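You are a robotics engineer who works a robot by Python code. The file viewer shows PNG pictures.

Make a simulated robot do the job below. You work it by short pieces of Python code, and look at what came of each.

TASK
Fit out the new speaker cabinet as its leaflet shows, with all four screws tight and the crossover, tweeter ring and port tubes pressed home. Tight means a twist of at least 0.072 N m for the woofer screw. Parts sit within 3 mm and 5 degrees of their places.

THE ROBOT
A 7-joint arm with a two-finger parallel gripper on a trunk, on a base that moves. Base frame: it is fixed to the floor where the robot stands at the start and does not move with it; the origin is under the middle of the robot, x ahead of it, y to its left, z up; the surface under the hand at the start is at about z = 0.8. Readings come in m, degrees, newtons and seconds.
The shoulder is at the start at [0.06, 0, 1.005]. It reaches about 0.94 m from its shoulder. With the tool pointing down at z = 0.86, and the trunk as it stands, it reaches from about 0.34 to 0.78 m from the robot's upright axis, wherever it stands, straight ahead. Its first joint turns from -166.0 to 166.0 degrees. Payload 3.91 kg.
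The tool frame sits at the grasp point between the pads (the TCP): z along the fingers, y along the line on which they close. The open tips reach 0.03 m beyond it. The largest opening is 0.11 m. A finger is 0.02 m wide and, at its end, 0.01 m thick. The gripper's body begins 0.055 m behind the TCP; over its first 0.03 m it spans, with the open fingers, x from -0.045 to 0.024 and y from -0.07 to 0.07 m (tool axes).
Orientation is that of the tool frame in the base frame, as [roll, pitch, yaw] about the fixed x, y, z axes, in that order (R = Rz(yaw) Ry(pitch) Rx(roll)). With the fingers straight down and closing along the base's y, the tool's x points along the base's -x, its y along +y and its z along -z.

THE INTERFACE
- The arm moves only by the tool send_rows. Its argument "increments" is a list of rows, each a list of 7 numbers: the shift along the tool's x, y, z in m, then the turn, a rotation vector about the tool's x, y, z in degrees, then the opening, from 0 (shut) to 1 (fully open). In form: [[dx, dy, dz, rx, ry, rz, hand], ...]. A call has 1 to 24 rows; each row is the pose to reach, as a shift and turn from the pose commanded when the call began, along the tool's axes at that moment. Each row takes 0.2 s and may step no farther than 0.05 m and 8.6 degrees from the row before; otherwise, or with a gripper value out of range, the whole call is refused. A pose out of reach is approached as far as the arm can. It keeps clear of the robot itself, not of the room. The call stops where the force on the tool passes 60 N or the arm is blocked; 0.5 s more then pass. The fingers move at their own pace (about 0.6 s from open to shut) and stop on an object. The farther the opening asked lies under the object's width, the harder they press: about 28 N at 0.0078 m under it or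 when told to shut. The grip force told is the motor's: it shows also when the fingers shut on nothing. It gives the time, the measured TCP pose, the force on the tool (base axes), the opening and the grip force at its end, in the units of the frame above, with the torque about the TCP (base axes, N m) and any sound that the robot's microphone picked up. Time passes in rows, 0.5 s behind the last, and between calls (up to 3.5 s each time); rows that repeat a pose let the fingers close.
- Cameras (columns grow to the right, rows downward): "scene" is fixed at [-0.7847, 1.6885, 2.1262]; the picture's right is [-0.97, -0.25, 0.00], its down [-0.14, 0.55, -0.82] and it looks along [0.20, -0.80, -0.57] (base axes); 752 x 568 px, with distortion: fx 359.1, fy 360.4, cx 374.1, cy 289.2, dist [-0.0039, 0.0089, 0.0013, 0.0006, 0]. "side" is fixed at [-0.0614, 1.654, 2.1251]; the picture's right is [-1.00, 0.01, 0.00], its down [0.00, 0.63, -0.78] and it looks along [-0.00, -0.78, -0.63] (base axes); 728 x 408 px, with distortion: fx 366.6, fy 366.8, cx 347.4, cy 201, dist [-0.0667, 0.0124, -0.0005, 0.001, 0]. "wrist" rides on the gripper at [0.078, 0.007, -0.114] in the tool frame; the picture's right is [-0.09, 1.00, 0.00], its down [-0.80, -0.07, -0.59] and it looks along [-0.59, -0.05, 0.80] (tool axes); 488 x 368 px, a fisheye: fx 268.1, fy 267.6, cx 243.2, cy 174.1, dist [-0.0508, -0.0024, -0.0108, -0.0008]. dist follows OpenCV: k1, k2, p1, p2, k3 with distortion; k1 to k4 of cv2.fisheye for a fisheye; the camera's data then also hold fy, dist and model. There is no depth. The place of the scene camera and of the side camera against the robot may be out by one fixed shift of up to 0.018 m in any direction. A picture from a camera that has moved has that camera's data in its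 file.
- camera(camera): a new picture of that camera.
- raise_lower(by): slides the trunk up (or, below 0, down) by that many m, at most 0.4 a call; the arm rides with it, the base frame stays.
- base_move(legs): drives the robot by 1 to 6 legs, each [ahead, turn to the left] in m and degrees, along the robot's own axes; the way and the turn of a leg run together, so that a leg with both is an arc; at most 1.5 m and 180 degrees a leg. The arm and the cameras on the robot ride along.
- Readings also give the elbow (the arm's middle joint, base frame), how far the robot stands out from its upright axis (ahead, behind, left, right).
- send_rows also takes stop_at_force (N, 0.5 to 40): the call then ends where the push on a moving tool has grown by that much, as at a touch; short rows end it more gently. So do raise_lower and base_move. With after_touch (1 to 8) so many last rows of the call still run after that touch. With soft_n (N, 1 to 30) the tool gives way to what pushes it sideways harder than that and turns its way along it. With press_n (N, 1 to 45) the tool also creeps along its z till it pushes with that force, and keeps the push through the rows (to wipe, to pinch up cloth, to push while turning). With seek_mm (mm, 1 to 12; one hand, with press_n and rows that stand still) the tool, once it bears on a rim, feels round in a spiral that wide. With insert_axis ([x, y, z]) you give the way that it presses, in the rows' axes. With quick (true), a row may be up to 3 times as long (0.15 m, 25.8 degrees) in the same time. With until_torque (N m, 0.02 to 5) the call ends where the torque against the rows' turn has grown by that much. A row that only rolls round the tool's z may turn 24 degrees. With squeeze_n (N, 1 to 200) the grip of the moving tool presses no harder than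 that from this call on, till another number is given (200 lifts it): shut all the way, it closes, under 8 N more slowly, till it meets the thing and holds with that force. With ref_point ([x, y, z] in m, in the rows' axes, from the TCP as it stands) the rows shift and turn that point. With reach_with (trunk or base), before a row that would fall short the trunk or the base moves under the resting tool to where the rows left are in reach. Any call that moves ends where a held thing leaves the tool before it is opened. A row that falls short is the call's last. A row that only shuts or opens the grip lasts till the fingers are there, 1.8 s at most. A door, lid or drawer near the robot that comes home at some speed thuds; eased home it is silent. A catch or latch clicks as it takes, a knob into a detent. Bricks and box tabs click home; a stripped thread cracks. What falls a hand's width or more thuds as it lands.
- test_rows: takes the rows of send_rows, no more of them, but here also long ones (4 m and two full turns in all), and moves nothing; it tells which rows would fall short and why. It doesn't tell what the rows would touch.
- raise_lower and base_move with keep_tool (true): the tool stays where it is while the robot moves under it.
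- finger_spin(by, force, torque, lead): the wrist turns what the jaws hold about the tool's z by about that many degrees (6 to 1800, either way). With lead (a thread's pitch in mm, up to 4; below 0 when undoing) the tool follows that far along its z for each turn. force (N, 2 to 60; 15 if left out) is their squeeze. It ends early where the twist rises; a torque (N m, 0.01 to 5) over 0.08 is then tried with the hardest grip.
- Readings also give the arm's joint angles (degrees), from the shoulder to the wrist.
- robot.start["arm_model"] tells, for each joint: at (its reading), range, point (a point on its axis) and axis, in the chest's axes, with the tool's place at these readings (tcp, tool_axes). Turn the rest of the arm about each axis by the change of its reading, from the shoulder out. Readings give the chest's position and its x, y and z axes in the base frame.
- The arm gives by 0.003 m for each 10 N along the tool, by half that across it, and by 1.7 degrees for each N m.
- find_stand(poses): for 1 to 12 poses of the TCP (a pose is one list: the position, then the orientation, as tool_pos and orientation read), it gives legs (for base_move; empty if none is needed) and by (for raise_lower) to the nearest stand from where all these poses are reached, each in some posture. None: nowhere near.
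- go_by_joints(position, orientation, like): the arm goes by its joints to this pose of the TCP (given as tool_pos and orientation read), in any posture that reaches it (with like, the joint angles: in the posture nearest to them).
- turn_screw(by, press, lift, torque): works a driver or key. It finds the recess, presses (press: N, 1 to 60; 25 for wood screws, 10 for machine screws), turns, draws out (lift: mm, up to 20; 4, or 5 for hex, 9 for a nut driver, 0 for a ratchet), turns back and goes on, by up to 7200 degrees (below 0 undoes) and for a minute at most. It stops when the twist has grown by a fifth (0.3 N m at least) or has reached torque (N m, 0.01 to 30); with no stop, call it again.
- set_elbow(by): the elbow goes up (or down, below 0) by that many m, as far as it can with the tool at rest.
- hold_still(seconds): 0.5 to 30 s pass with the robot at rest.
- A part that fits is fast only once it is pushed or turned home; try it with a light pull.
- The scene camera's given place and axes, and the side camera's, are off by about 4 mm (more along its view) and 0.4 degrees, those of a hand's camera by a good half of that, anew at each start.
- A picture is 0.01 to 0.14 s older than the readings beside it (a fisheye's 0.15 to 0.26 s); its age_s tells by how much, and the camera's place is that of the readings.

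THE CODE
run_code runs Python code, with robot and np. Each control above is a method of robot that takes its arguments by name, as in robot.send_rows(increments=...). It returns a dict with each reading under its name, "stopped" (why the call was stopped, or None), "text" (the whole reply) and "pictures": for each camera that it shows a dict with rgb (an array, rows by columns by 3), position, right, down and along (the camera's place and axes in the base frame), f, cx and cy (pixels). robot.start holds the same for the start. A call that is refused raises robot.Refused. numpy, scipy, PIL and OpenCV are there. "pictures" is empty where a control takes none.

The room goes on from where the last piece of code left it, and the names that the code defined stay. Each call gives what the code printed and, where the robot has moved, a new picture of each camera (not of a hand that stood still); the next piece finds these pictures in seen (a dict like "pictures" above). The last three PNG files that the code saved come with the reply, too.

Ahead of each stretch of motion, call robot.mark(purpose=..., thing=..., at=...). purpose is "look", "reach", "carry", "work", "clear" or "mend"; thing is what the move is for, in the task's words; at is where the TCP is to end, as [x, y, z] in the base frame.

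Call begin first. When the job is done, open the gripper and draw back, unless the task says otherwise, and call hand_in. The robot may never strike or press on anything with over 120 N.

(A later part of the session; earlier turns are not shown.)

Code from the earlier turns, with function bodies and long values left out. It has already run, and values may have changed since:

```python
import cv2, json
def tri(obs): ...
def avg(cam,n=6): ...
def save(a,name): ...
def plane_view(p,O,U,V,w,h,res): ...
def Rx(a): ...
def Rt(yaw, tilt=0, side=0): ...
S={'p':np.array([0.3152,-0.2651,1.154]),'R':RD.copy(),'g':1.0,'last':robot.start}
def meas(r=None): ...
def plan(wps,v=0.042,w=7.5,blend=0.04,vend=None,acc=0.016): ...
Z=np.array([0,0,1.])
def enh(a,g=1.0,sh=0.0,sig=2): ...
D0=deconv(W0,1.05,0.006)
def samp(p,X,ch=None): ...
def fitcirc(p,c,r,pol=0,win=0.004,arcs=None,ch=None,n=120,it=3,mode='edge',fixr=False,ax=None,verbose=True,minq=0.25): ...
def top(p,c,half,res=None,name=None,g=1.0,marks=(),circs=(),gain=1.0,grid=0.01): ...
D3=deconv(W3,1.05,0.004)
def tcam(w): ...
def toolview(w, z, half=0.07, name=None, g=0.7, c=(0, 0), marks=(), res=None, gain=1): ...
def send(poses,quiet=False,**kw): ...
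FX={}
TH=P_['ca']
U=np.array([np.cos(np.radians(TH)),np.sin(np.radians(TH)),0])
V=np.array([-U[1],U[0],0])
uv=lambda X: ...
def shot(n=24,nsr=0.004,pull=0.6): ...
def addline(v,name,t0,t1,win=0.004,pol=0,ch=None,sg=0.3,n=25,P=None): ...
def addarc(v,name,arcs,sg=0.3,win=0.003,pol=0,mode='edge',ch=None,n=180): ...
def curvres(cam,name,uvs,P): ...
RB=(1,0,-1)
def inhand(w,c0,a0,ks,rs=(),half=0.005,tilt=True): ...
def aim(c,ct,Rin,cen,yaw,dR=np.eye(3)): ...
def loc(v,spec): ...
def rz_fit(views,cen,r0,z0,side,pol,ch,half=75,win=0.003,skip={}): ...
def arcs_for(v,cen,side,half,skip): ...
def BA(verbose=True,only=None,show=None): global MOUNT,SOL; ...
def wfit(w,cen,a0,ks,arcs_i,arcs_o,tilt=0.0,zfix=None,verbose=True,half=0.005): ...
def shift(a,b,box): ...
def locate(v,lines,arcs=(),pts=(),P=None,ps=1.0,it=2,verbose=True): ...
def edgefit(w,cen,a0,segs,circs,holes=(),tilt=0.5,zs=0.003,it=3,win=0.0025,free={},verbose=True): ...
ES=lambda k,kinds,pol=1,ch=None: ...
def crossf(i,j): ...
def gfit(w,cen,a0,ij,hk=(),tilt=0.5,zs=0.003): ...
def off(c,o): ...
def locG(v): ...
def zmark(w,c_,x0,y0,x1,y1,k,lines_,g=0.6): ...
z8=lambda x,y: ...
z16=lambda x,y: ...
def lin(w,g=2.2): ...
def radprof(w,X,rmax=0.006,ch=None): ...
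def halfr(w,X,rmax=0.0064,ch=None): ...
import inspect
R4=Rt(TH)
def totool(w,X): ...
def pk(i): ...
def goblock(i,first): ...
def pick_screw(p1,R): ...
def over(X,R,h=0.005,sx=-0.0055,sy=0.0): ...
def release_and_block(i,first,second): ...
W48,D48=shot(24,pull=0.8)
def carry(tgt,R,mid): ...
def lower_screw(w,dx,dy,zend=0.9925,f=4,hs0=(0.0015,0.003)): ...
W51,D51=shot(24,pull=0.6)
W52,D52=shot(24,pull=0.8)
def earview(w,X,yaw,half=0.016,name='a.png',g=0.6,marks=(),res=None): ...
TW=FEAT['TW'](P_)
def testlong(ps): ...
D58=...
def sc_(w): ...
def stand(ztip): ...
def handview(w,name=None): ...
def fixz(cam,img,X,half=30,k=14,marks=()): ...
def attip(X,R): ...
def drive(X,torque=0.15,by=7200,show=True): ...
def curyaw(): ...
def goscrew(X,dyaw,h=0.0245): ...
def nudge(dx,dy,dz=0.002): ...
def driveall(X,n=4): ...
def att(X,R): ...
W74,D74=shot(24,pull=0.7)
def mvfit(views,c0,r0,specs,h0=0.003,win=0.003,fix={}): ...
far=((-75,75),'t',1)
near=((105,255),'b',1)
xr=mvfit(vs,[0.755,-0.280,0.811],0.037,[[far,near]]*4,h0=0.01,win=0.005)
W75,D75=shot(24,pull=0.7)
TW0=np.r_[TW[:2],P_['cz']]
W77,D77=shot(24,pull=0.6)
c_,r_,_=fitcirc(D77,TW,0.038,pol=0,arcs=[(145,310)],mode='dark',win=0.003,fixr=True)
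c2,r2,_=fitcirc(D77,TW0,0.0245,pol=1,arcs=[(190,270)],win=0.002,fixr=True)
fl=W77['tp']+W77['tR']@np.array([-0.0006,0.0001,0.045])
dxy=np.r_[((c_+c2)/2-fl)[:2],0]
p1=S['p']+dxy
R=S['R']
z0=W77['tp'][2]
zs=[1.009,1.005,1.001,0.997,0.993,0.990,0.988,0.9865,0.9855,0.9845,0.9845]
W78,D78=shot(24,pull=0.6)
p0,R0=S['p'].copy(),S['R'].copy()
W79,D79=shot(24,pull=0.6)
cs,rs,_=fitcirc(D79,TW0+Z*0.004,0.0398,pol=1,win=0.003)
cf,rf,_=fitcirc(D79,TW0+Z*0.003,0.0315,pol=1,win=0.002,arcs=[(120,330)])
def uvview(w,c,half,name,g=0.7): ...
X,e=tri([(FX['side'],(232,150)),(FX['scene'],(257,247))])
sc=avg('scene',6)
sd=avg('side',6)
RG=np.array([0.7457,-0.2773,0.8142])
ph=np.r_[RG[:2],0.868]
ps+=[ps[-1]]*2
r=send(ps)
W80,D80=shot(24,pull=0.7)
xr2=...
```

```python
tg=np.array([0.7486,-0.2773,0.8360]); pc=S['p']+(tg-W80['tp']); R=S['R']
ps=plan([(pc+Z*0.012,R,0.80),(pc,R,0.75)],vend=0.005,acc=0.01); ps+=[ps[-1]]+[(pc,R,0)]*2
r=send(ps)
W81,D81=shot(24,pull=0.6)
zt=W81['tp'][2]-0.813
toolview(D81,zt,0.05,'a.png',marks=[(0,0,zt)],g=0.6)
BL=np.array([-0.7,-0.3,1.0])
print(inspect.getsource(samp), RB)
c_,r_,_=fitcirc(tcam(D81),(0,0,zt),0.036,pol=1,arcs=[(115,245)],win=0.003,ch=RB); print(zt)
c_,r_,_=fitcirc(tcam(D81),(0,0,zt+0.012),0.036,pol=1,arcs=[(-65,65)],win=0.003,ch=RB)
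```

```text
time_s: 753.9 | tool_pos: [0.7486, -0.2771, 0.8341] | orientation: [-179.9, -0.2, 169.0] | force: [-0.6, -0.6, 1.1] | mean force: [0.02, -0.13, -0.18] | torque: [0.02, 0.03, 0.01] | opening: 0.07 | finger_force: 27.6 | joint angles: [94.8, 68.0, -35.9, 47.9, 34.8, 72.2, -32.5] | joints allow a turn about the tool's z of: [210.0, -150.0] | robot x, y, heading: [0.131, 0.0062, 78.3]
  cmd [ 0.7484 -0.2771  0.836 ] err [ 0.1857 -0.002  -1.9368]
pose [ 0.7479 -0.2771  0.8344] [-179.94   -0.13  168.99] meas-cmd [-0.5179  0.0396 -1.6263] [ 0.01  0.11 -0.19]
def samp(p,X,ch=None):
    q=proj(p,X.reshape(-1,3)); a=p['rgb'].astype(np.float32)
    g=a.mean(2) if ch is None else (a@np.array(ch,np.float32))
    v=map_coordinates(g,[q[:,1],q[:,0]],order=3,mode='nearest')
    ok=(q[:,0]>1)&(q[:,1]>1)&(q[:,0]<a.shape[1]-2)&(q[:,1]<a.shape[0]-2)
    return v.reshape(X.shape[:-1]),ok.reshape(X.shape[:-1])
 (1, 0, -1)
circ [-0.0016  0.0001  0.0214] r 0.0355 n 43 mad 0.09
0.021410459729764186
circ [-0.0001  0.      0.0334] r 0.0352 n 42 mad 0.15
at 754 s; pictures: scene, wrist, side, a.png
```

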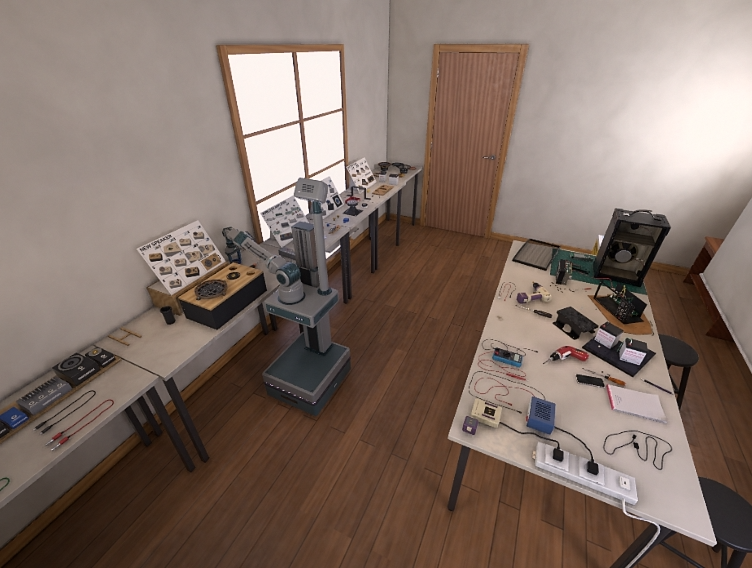

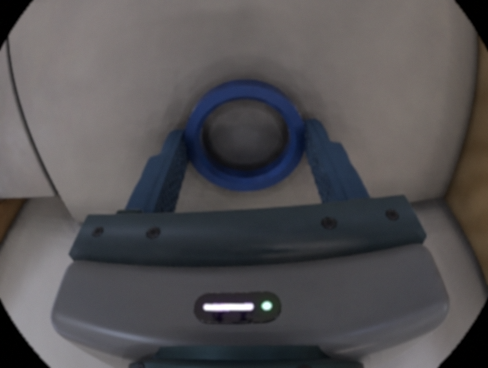

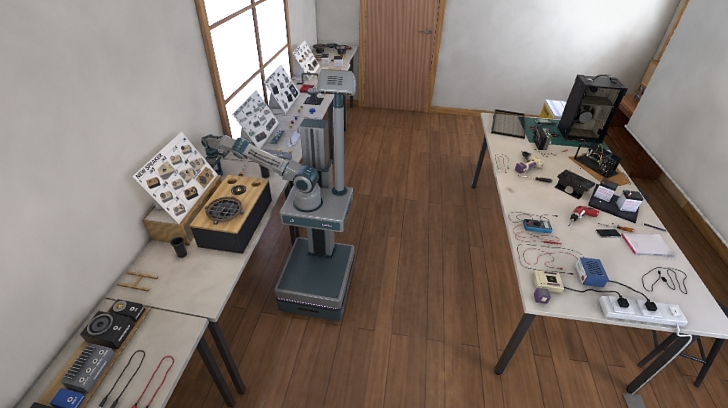

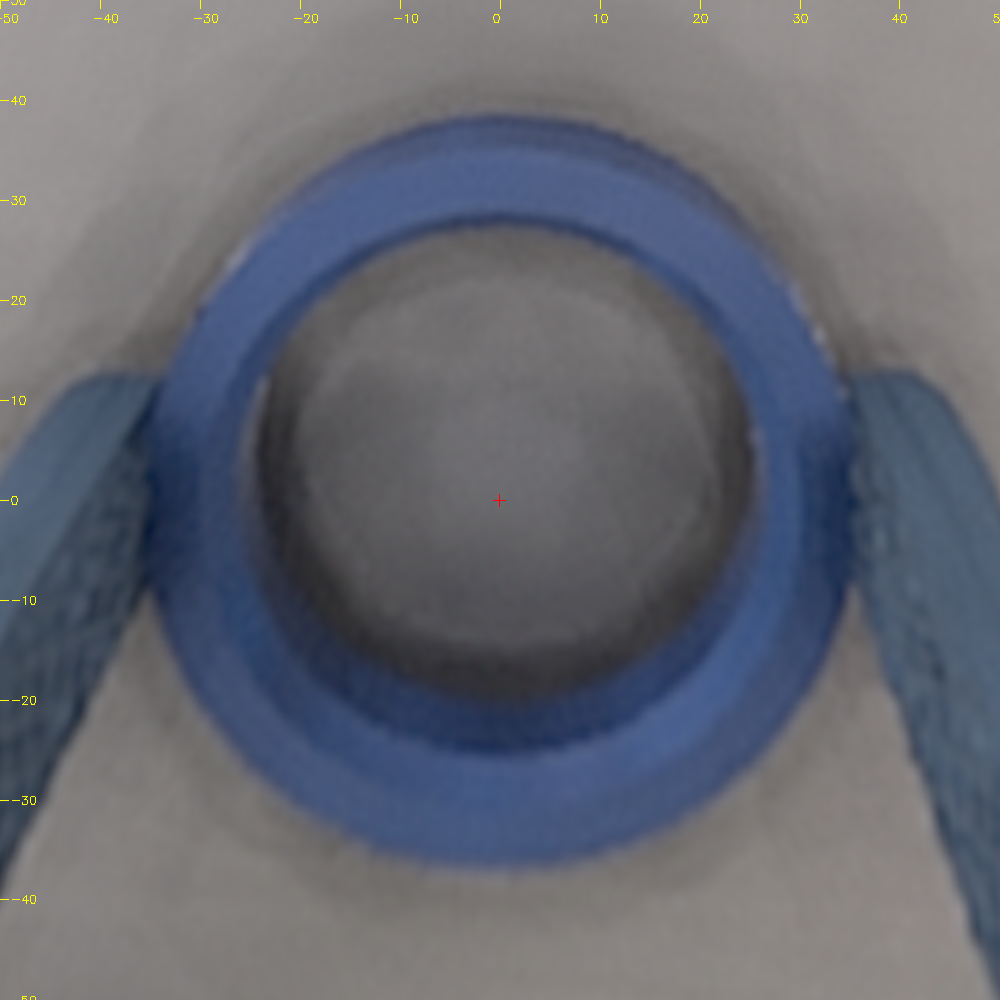

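```python
p0,R=S['p'].copy(),S['R'].copy(); p1=p0+Z*0.0026
r=send([(p0,R,0.675),(p1,R,0.675),(p1,R,0.675),(p1,R,0),(p1,R,0)])
W82,D82=shot(24,pull=0.6)
zt=W82['tp'][2]-0.813; print(zt)
c1,r_,_=fitcirc(tcam(D82),(0,0,zt),0.0355,pol=1,arcs=[(115,245)],win=0.003,ch=RB,fixr=True)
c2,r_,_=fitcirc(tcam(D82),(0,0,zt+0.012),0.0355,pol=1,arcs=[(-65,65)],win=0.003,ch=RB,fixr=True)
ZR=zt
p0,R0=S['p'].copy(),S['R'].copy()
Rr=Rt(20)
tgt=TW0+Z*(ZR+0.012+0.020)
ps=plan([(p0+np.array([-0.002,0,0.04]),R0),((0.70,-0.23,0.97),R0),((0.60,-0.09,1.03),Rt(5)),(tgt+np.array([0.012,-0.02,0.022]),Rr),(tgt,Rr)],blend=0.03); ps+=[ps[-1]]*2
assert 0.066<r['opening']<0.074 and testlong(ps)
robot.mark(purpose='carry',thing='tweeter ring',at=(TW0+Z*(ZR+0.012)).tolist())
r=send(ps)
W83,D83=shot(24,pull=0.6)
c1,r_,_=fitcirc(tcam(D83),(0,0,zt),0.0355,pol=1,arcs=[(115,245)],win=0.003,ch=RB,fixr=True)
c2,r_,_=fitcirc(tcam(D83),(0,0,zt+0.012),0.0355,pol=1,arcs=[(-65,65)],win=0.003,ch=RB,fixr=True)
top(D83,TW0+Z*0.004,0.06,name='a.png',circs=[(TW0+Z*0.004,0.0365),(TW0+Z*0.004,0.040)],marks=[np.r_[W83['tp'][:2],TW0[2]+0.004]],g=0.6);
```

```text
time_s: 756.1 | tool_pos: [0.7469, -0.2779, 0.8387] | orientation: [-179.9, -0.2, 169.0] | force: [0.3, 0.5, 0.5] | mean force: [-0.07, -0.06, -0.09] | torque: [0.0, 0.03, -0.01] | opening: 0.0701 | finger_force: 28.3 | joint angles: [94.8, 67.8, -35.9, 47.9, 34.7, 72.4, -32.5] | joints allow a turn about the tool's z of: [210.0, -150.0] | robot x, y, heading: [0.131, 0.0062, 78.3]
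  cmd [ 0.7481 -0.2771  0.8377] err [-1.2036 -0.8258  1.039 ]
pose [ 0.7474 -0.2774  0.838 ] [-179.9    -0.19  168.97] meas-cmd [-0.7451 -0.3113  0.325 ] [-0.02  0.14 -0.15]
0.02498595434441897
circ [-0.0033 -0.      0.025 ] r 0.0355 n 43 mad 0.10
circ [-0.0015 -0.0001  0.037 ] r 0.0355 n 41 mad 0.13
17 rows every row is in reach
time_s: 759.6 | tool_pos: [0.4991, 0.088, 1.0087] | orientation: [-179.8, -0.1, -159.8] | force: [0.9, 0.2, -0.1] | mean force: [0.09, 0.18, -1.27] | torque: [-0.04, 0.01, 0.01] | opening: 0.0701 | finger_force: 27.7 | joint angles: [38.1, 2.5, -37.8, 123.2, 1.7, 55.0, -18.5] | joints allow a turn about the tool's z of: [190.0, -150.0] | robot x, y, heading: [0.131, 0.0062, 78.3]
  cmd [0.5015 0.0898 1.0081] err [-2.4048 -1.8277  0.5619]
pose [0.4995 0.088  1.0095] [-179.84   -0.12 -159.82] meas-cmd [-2.0198 -1.7958  1.3266] [-0.19  0.06  0.18]
circ [-0.003   0.0002  0.025 ] r 0.0355 n 43 mad 0.06
circ [-0.0008  0.0003  0.037 ] r 0.0355 n 40 mad 0.11
at 760 s; pictures: scene, wrist, side, a.png
```

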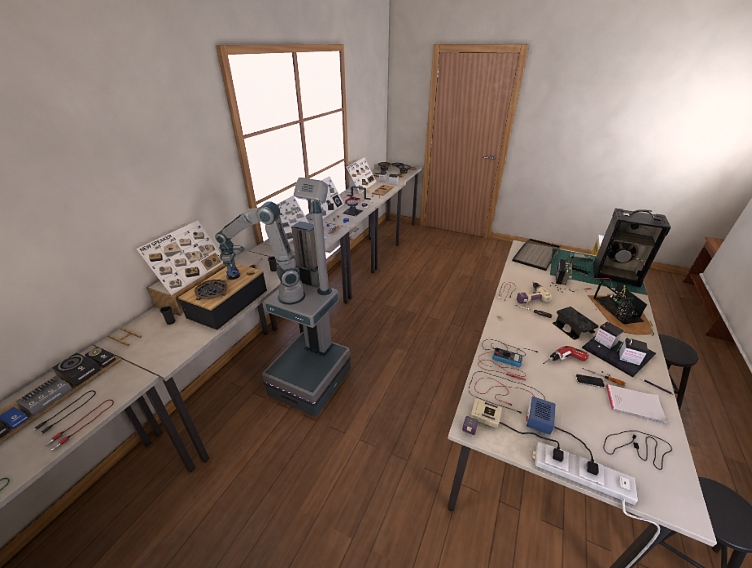

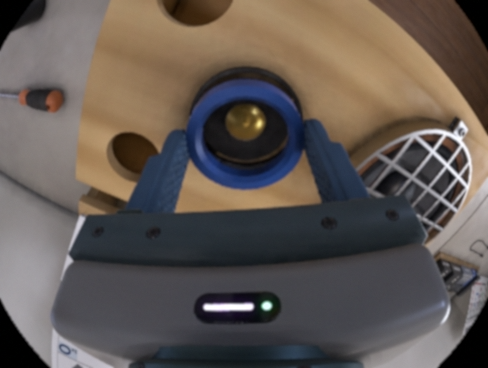

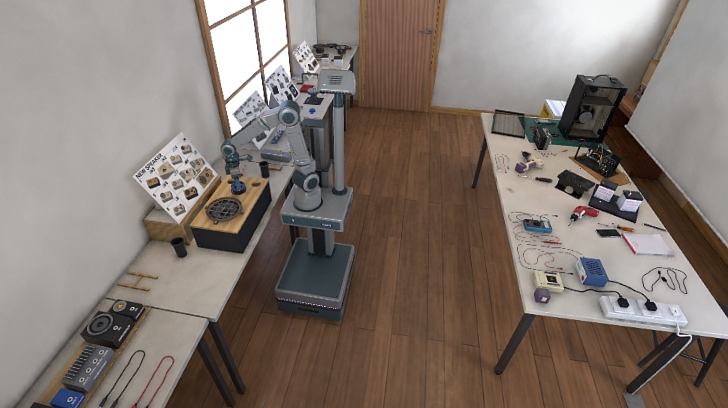

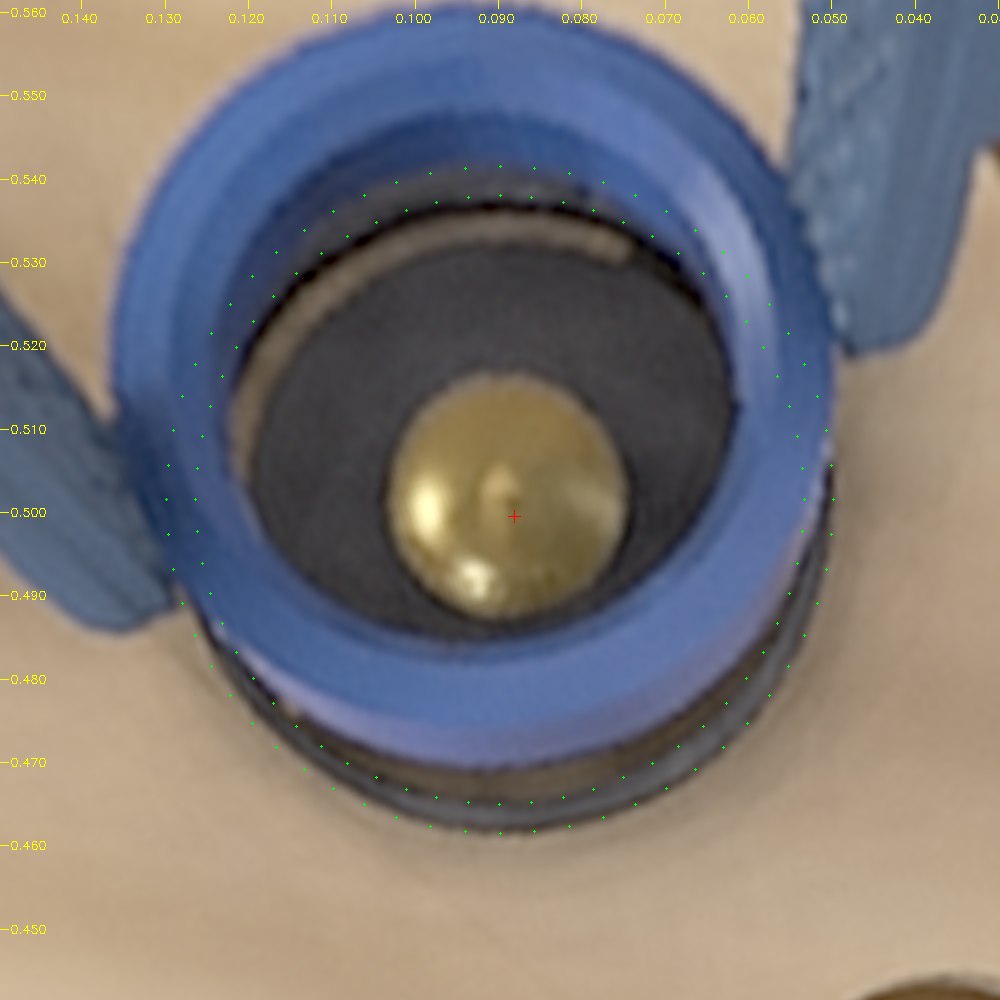

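```python
p1=S['p']+np.array([0.0013,0.0011,0]); R=S['R']; z0=W83['tp'][2]
zs=[1.006,1.002,0.998,0.9955,0.994,0.994,0.994]
ps=[(p1+Z*(z-z0),R,0) for z in zs]
r=send(ps,stop_at_force=3)
W84,D84=shot(24,pull=0.3)
zz=W84['tp'][2]-TW0[2]-0.0042
toolview(D84,zz,0.05,'a.png',marks=[(0,0,zz)],g=0.55)
q=tcam(D84); print(zz)
cs,rs,_=fitcirc(q,(0,0,zz+0.004),0.0398,pol=1,arcs=[(-70,70)],win=0.002)
cd,rd,_=fitcirc(q,(0,0,zz+0.0012),0.0142,pol=-1,arcs=[(-100,100)],win=0.003,ch=RB)
```

```text
time_s: 761.2 | tool_pos: [0.4987, 0.0902, 0.9942] | orientation: [-179.8, -0.1, -159.8] | force: [-0.2, -0.4, -0.3] | mean force: [-0.17, 0.12, -0.26] | torque: [-0.02, 0.0, 0.02] | opening: 0.0701 | finger_force: 27.7 | joint angles: [38.4, 4.4, -37.8, 124.4, 3.2, 52.3, -19.8] | joints allow a turn about the tool's z of: [260.0, -150.0] | robot x, y, heading: [0.131, 0.0062, 78.3]
  cmd [0.5016 0.0899 0.9935] err [-2.8929  0.3497  0.7307]
pose [0.4994 0.0898 0.9937] [-179.84   -0.18 -159.86] meas-cmd [-2.154  -0.0083  0.2683] [-0.15  0.09  0.09]
0.03838544986392398
circ [-0.0008 -0.0009  0.0424] r 0.0395 n 47 mad 0.06
circ [-0.001  -0.001   0.0396] r 0.0135 n 64 mad 0.15
at 761 s; pictures: scene, wrist, side, a.png
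```

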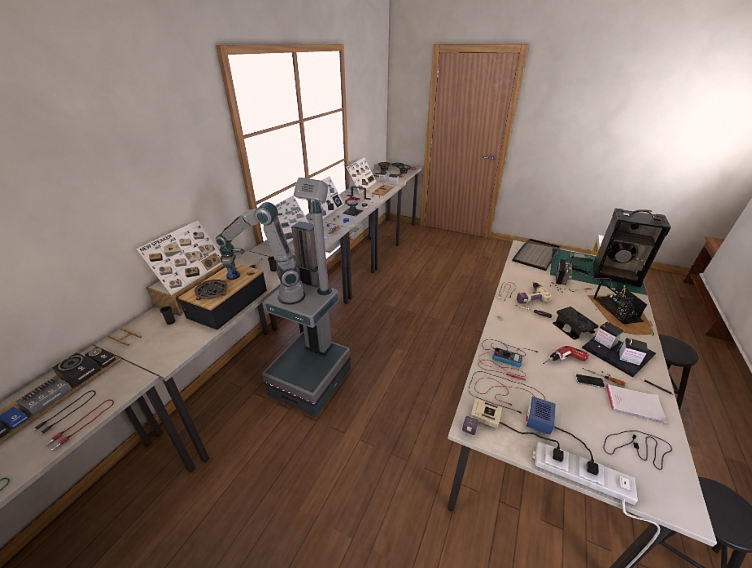

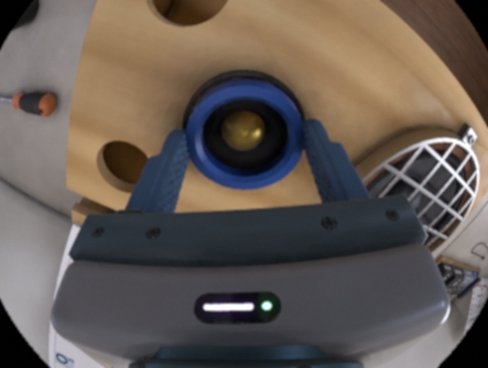

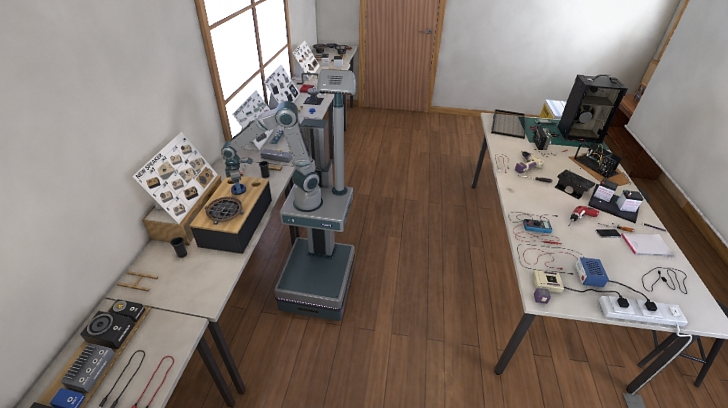

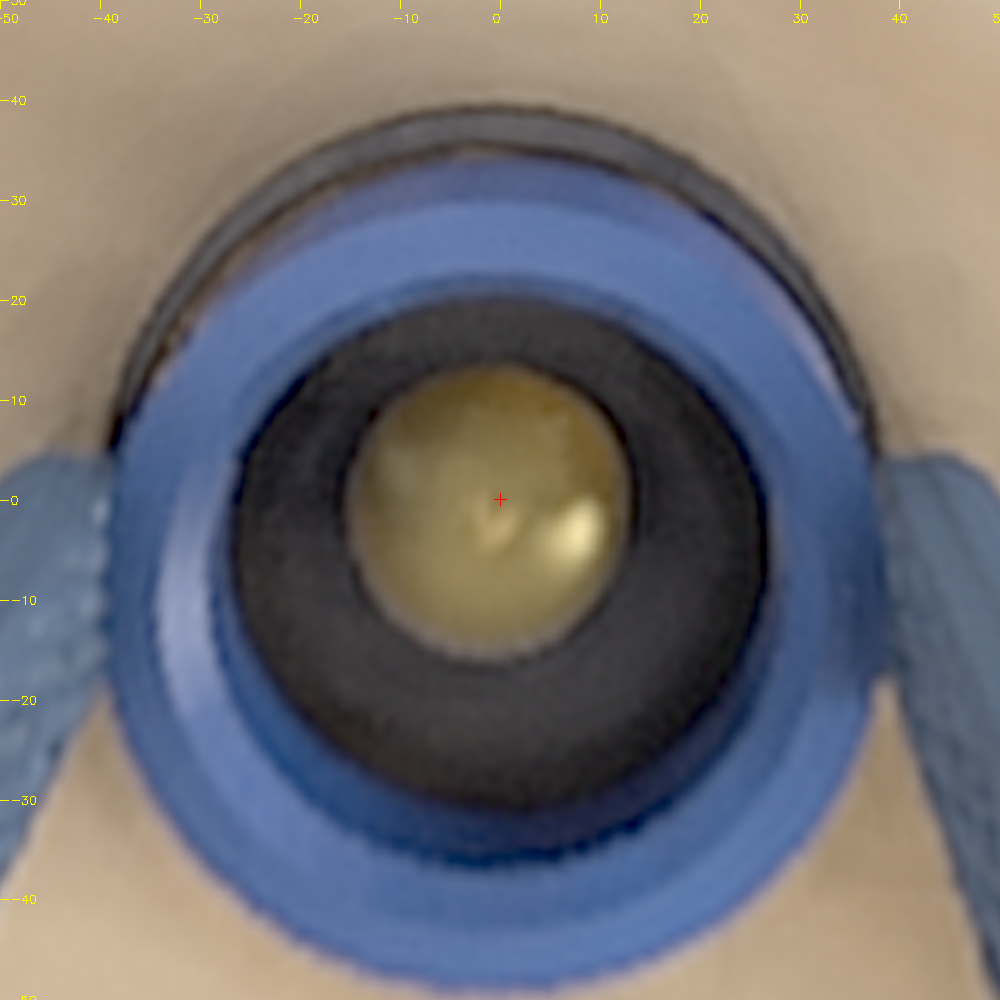

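```python
R=S['R']; p1=S['p']+R[:,0]*(-0.0005)+R[:,1]*(-0.0011)
hs=[0.0003,0.001]+list(np.arange(0.002,0.0115,0.001))
r=send([(p1-Z*h,R,0) for h in hs],stop_at_force=4); print([l for l in r['text'].split('\n') if 'sound' in l or 'heard' in l])
W85,D85=shot(24,pull=0.3)
zz=W85['tp'][2]-TW0[2]-0.0042
toolview(D85,zz,0.05,'a.png',marks=[(0,0,zz)],g=0.55)
q=tcam(D85); print(zz)
cs,rs,_=fitcirc(q,(0,0,zz+0.004),0.0398,pol=1,arcs=[(-70,70)],win=0.002)
c1,r_,_=fitcirc(q,(0,0,zt),0.0355,pol=1,arcs=[(115,245)],win=0.003,ch=RB,fixr=True)
```

```text
time_s: 762.7 | tool_pos: [0.5019, 0.0894, 0.9928] | orientation: [-179.8, 0.0, -159.8] | force: [-1.0, 0.0, 0.3] | torque: [0.02, -0.01, 0.01] | opening: 0.0701 | finger_force: 28.2 | joint angles: [38.6, 4.7, -37.8, 124.3, 3.5, 52.1, -20.2] | joints allow a turn about the tool's z of: [260.0, -150.0] | robot x, y, heading: [0.131, 0.0062, 78.3] | stopped in row 5: the force on the tool changed by as much as was asked; the commanded pose now lies on the row's line, as far along as the tool got
  cmd [0.5018 0.089  0.9928] err [0.1062 0.4139 0.    ]
[]
pose [0.5022 0.0893 0.9925] [-179.83   -0.06 -159.82] meas-cmd [ 0.3608  0.2741 -0.2767] [-0.1  -0.03  0.11]
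0.03717111320536346
circ [0.0003 0.0003 0.0412] r 0.0395 n 47 mad 0.05
circ [-0.0038 -0.      0.025 ] r 0.0355 n 43 mad 0.10
at 763 s; pictures: scene, wrist, side, a.png
```

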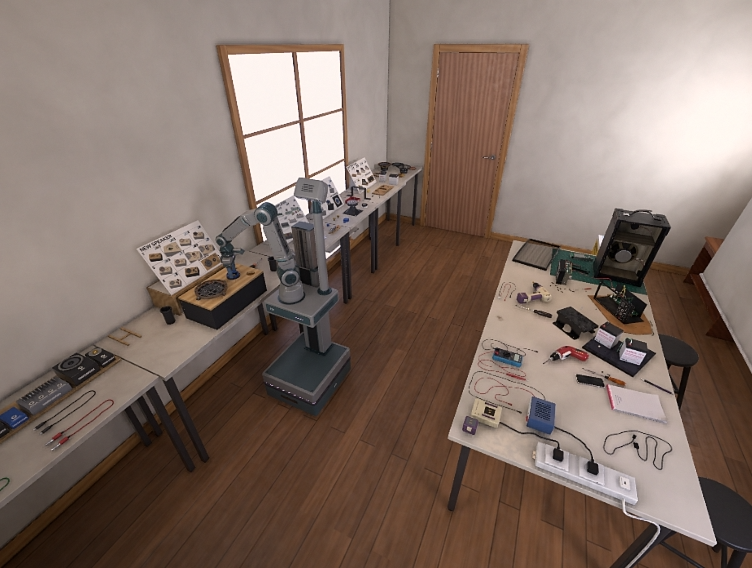

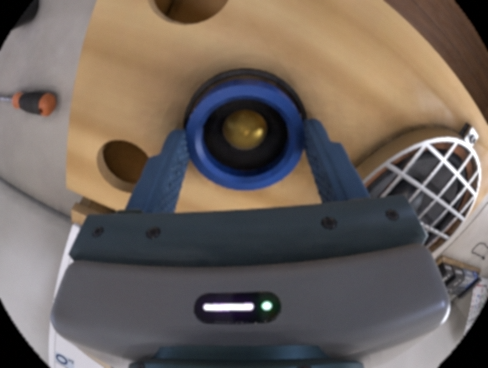

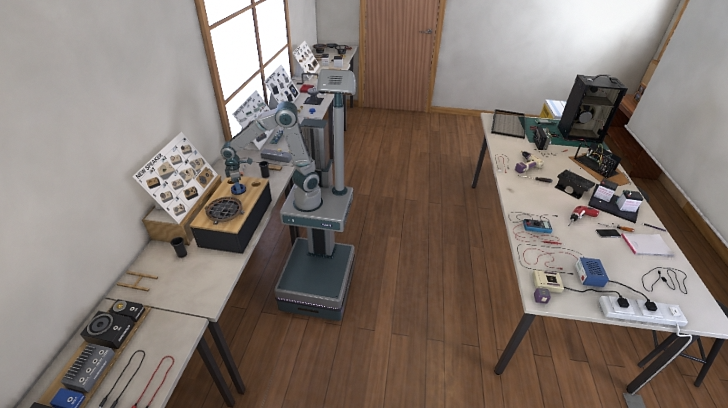

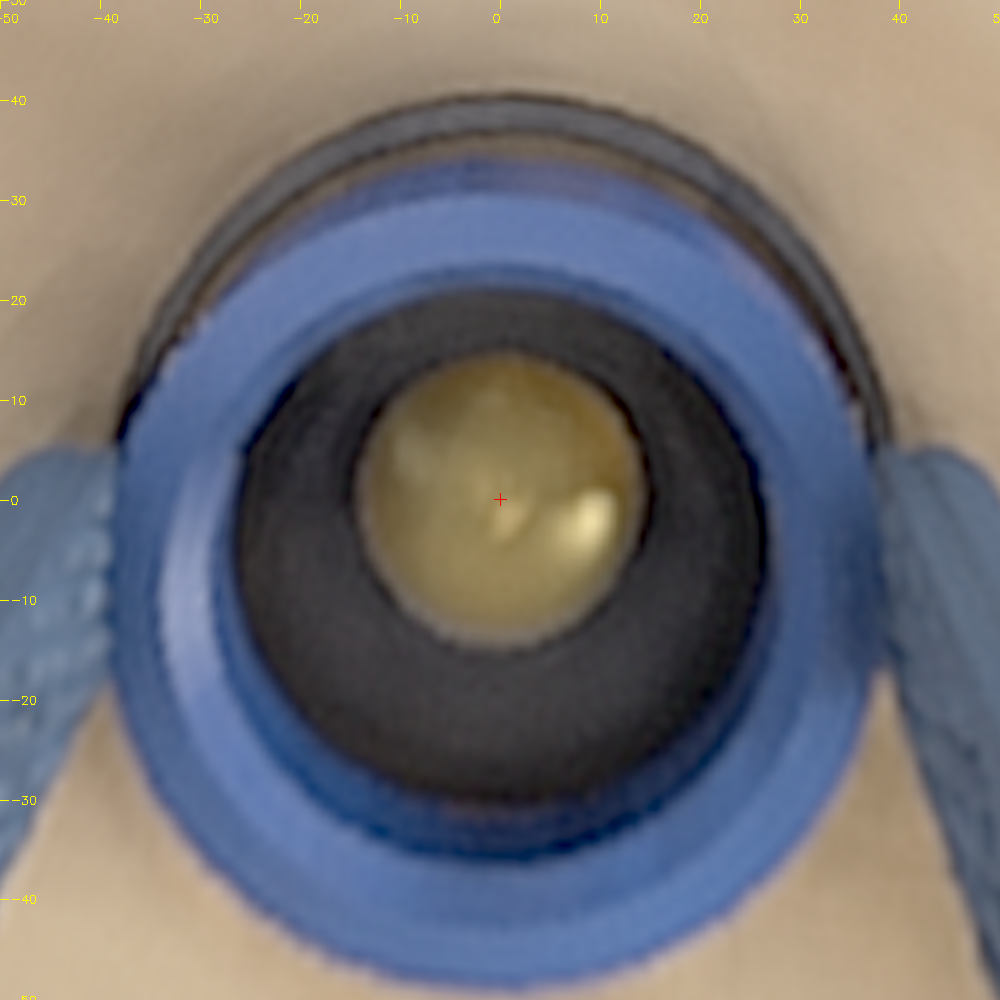

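```python
R=S['R']; p1=S['p']+R[:,0]*(0.0017)+R[:,1]*(0.0003)
hs=[-0.0006,-0.0003]+list(np.arange(0.0005,0.0085,0.0009))
r=send([(p1-Z*h,R,0) for h in hs],stop_at_force=4); print(r['text'])
W86,D86=shot(24,pull=0.3)
zz=W86['tp'][2]-TW0[2]-0.0042
toolview(D86,zz,0.05,'a.png',marks=[(0,0,zz)],g=0.55)
q=tcam(D86); print(zz)
cs,rs,_=fitcirc(q,(0,0,zz+0.004),0.0398,pol=1,arcs=[(-70,70)],win=0.002)
c1,r_,_=fitcirc(q,(0,0,zt),0.0355,pol=1,arcs=[(115,245)],win=0.003,ch=RB,fixr=True)
```

```text
time_s: 764.9 | tool_pos: [0.4999, 0.0893, 0.989] | orientation: [-179.8, -0.2, -159.8] | force: [0.3, 0.1, -1.5] | torque: [0.03, 0.01, -0.02] | opening: 0.0701 | finger_force: 27.9 | joint angles: [38.7, 4.9, -37.8, 124.9, 3.6, 51.5, -20.4] | joints allow a turn about the tool's z of: [260.0, -150.0] | robot x, y, heading: [0.131, 0.0062, 78.3] | heard: snap | stopped in row 8: the force on the tool changed by as much as was asked; the commanded pose now lies on the row's line, as far along as the tool got
  cmd [0.5002 0.0888 0.989 ] err [-0.3024  0.5337  0.    ]
time_s: 764.9
tool_pos: [0.4999, 0.0893, 0.989]
orientation: [-179.8, -0.2, -159.8]
force: [0.3, 0.1, -1.5]
torque: [0.03, 0.01, -0.02]
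opening: 0.0701
finger_force: 27.9
joint angles: [38.7, 4.9, -37.8, 124.9, 3.6, 51.5, -20.4]
elbow: [0.2034, 0.0856, 1.3832]
joints allow a turn about the tool's z of: [260.0, -150.0]
trunk travel left (down, up): [-0.452, 0.158]
robot x, y, heading: [0.131, 0.0062, 78.3]
stands out: [0.254, 0.256, 0.258, 0.4]
chest position: [0.1294, 0.0085, 1.0072]
chest axes: [[0.1994, 0.9799, -0.0001], [-0.9799, 0.1994, 0.0001], [0.0001, 0.0, 1.0]]
heard: snap
stopped in row 8: the force on the tool changed by as much as was asked; the commanded pose now lies on the row's line, as far along as the tool got
pose [0.5003 0.0887 0.9889] [-179.88   -0.22 -159.74] meas-cmd [ 0.1302 -0.087  -0.0553] [-0.09  0.14  0.18]
0.033592553396458814
circ [-0.0014 -0.      0.0376] r 0.0394 n 46 mad 0.06
circ [-0.0033  0.      0.025 ] r 0.0355 n 43 mad 0.11
at 765 s; pictures: scene, wrist, side, a.png
```

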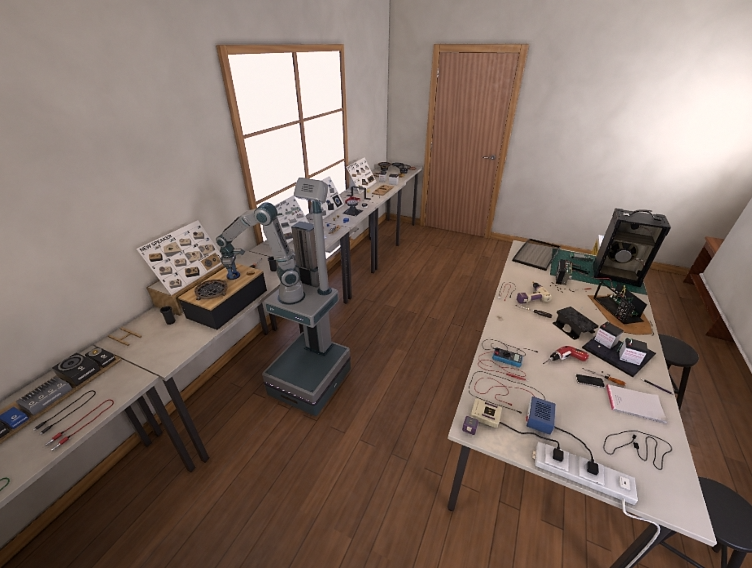

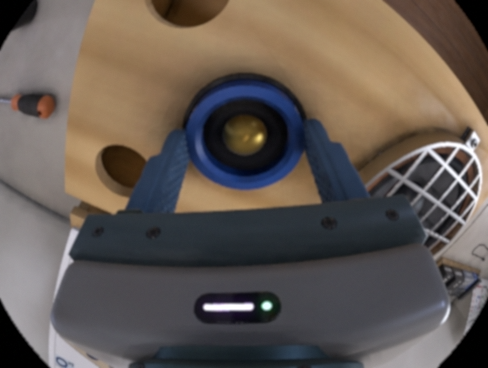

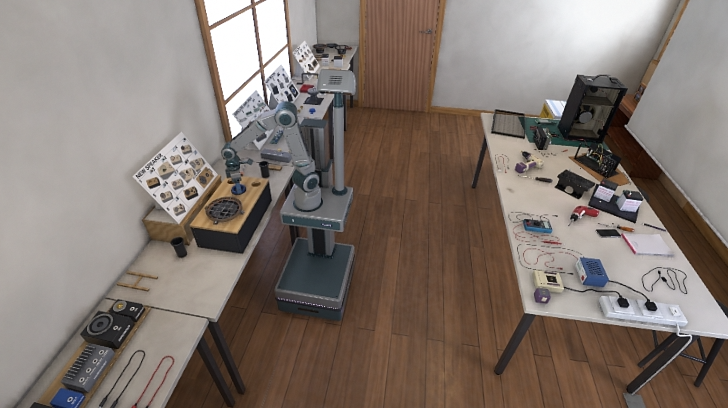

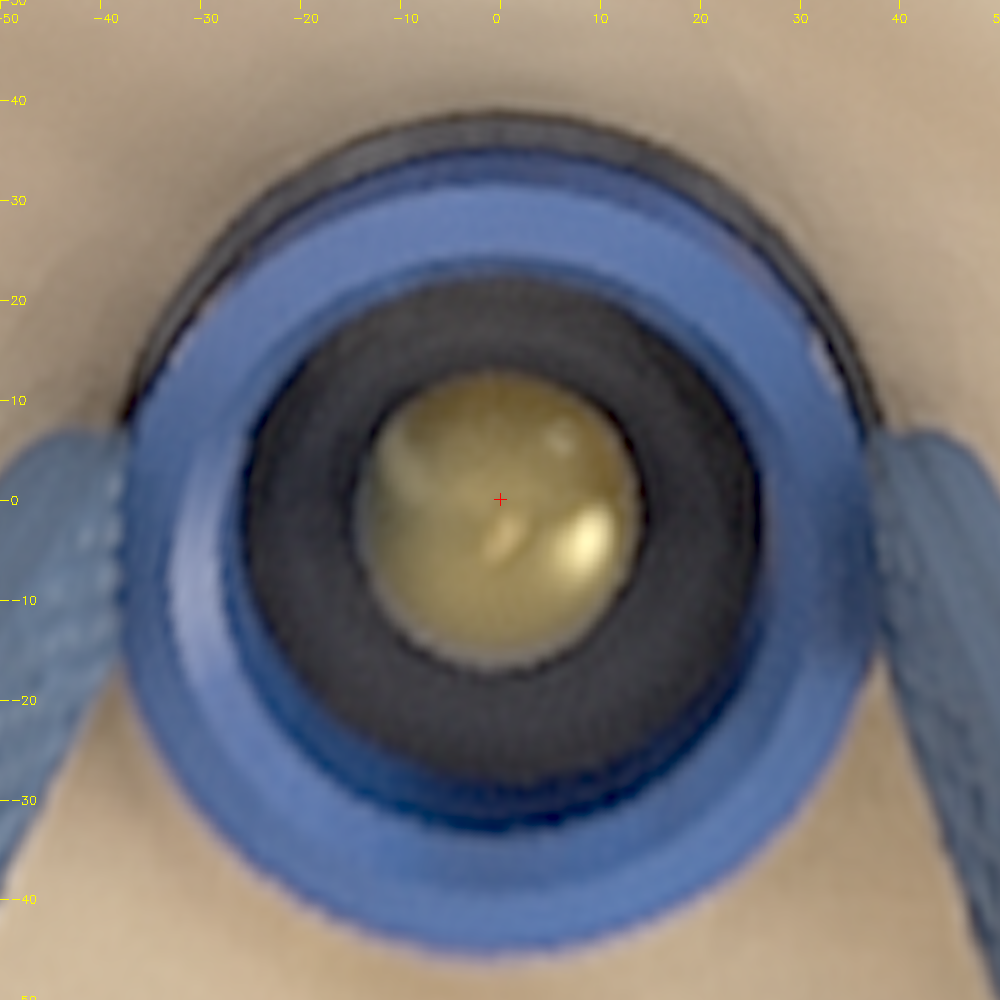

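```python
def press_pull(thing,F=15,pull=4.5,depth=0.008):
    robot.mark(purpose='work',thing=thing,at=(S['p']-Z*0.001).tolist())
    R=S['R']; p0=S['p'].copy(); z0=meas()[0][2]
    r=send([(p0-Z*h,R,0) for h in np.arange(0.0012,depth+1e-6,0.0012)]+[(p0-Z*depth,R,0)]*2,stop_at_force=F)
    z1=meas()[0][2]; p0=S['p'].copy()
    r=send([(p0+Z*h,R,0) for h in np.arange(0.0007,0.005,0.0007)],stop_at_force=pull)
    print('z',z0,z1,meas()[0][2]); return r
r=press_pull('tweeter ring')
W87,D87=shot(24,pull=0.3)
zz=W87['tp'][2]-TW0[2]-0.0042
toolview(D87,zz,0.05,'a.png',marks=[(0,0,zz)],g=0.55);
```

```text
time_s: 766.8 | tool_pos: [0.4999, 0.0893, 0.989] | orientation: [-179.9, -0.2, -159.8] | force: [0.0, 0.6, 0.6] | torque: [0.02, 0.0, 0.06] | opening: 0.0701 | finger_force: 27.7 | joint angles: [38.7, 4.8, -37.8, 124.9, 3.6, 51.4, -20.4] | joints allow a turn about the tool's z of: [260.0, -150.0] | robot x, y, heading: [0.131, 0.0062, 78.3] | stopped in row 7: the force on the tool changed by as much as was asked; the commanded pose now lies on the row's line, as far along as the tool got
  cmd [0.5002 0.0887 0.989 ] err [-0.3414  0.5598  0.0166]
time_s: 768.1 | tool_pos: [0.4999, 0.0893, 0.989] | orientation: [-179.9, -0.2, -159.8] | force: [0.2, -1.4, 0.8] | torque: [0.01, -0.02, 0.08] | opening: 0.0701 | finger_force: 27.5 | joint angles: [38.7, 4.9, -37.8, 124.9, 3.6, 51.4, -20.4] | joints allow a turn about the tool's z of: [260.0, -150.0] | robot x, y, heading: [0.131, 0.0062, 78.3] | stopped in row 4: the force on the tool changed by as much as was asked; the commanded pose now lies on the row's line, as far along as the tool got
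  cmd [0.5002 0.0887 0.989 ] err [-0.3414  0.5598  0.    ]
z 0.989 0.989 0.989
pose [0.5003 0.0887 0.9889] [-179.92   -0.18 -159.72] meas-cmd [ 0.068  -0.0831 -0.0515] [-0.03  0.09  0.17]
at 768 s; pictures: scene, wrist, side, a.png
```

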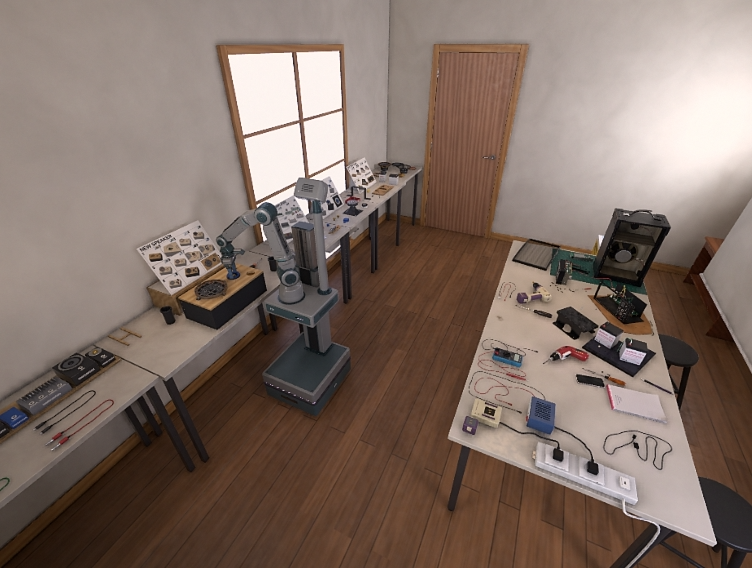

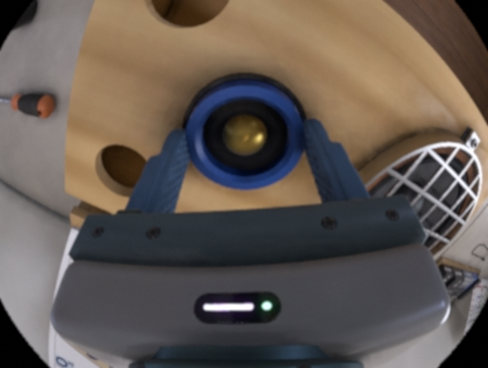

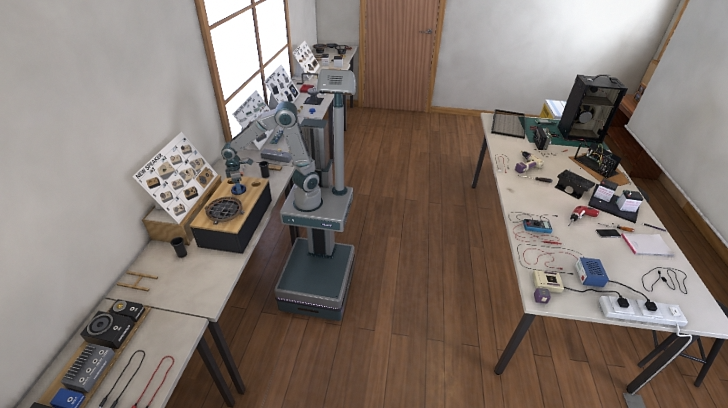

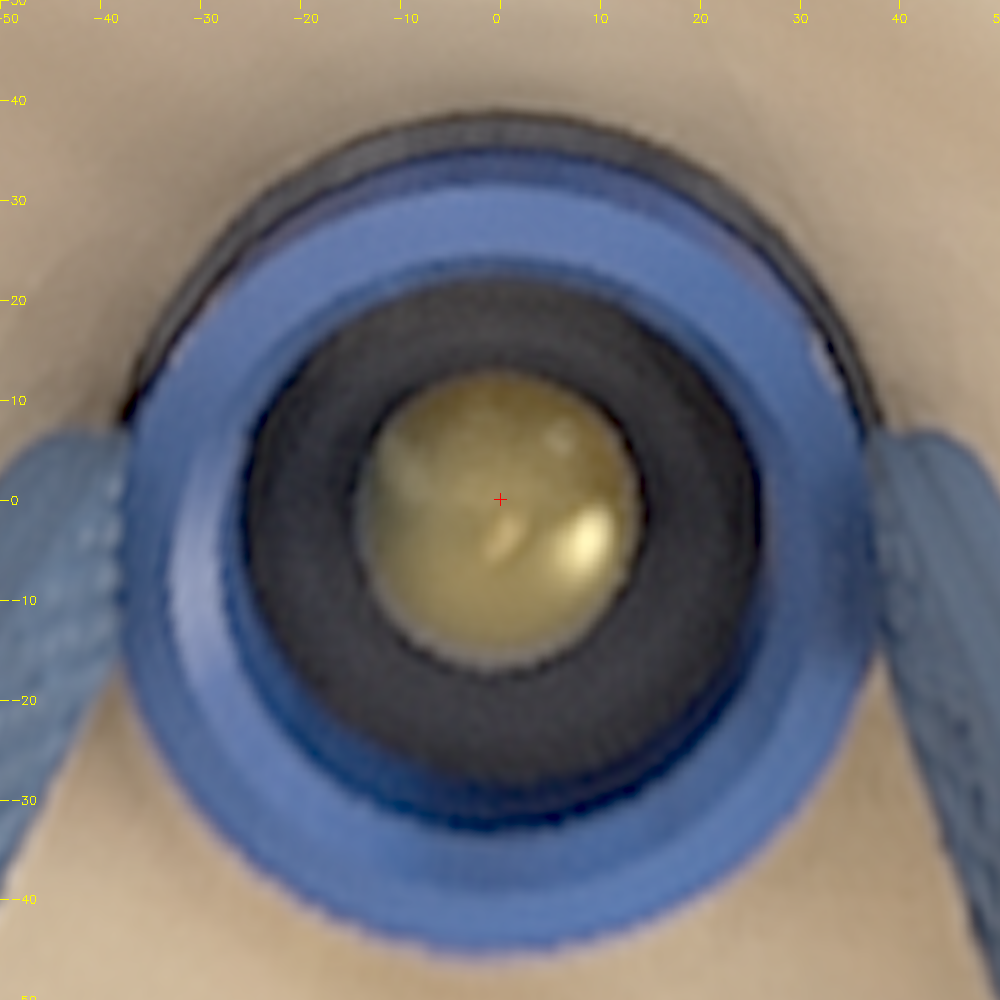

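```python
ims=[]
for v in (D0,D3,D51,D48,D52,D58):
    v=sc_(v); X=np.array([0.438,-0.256,0.85]); dv=X-v['position']; dv/=np.linalg.norm(dv); e1=np.cross(dv,Z); e1/=np.linalg.norm(e1); e2=np.cross(dv,e1)
    ims.append(np.ascontiguousarray(enh(plane_view(v,X-e1*0.065-e2*0.065,e1,e2,0.13,0.13,0.00029),0.5)).astype(np.uint8)[:445,:445])
    print(np.degrees(np.arccos(-dv[2])),v['position'])
save(np.vstack([np.hstack(ims[:3]),np.hstack(ims[3:])]),'a.png')
xb=mvfit([D51,sc_(D0),D52,sc_(D3)],[0.437,-0.256,0.888],0.029,[[((-80,80),'t',1),((100,260),'b',1)],[((-80,80),'t',1)],[((-80,80),'t',1)],[((-80,80),'t',1)]],h0=0.004,win=0.004)
top(D51,xb[:3],0.045,name='b.png',circs=[(xb[:3],xb[3])],g=0.5);
```

```text
25.42536692167939 [ 0.2388 -0.2595  1.2691]
32.193780877378394 [ 0.3392 -0.1898  1.0389]
6.796796056043745 [ 0.4095 -0.2484  1.0975]
41.989967554198806 [ 0.3392 -0.3209  0.9814]
38.007598788512674 [ 0.3668 -0.3283  0.9798]
41.98281356704195 [ 0.578  -0.204   1.0159]
[ 436.86 -256.76  890.17   29.94    2.61] cost 36.4
at 768 s; pictures: a.png, b.png
```

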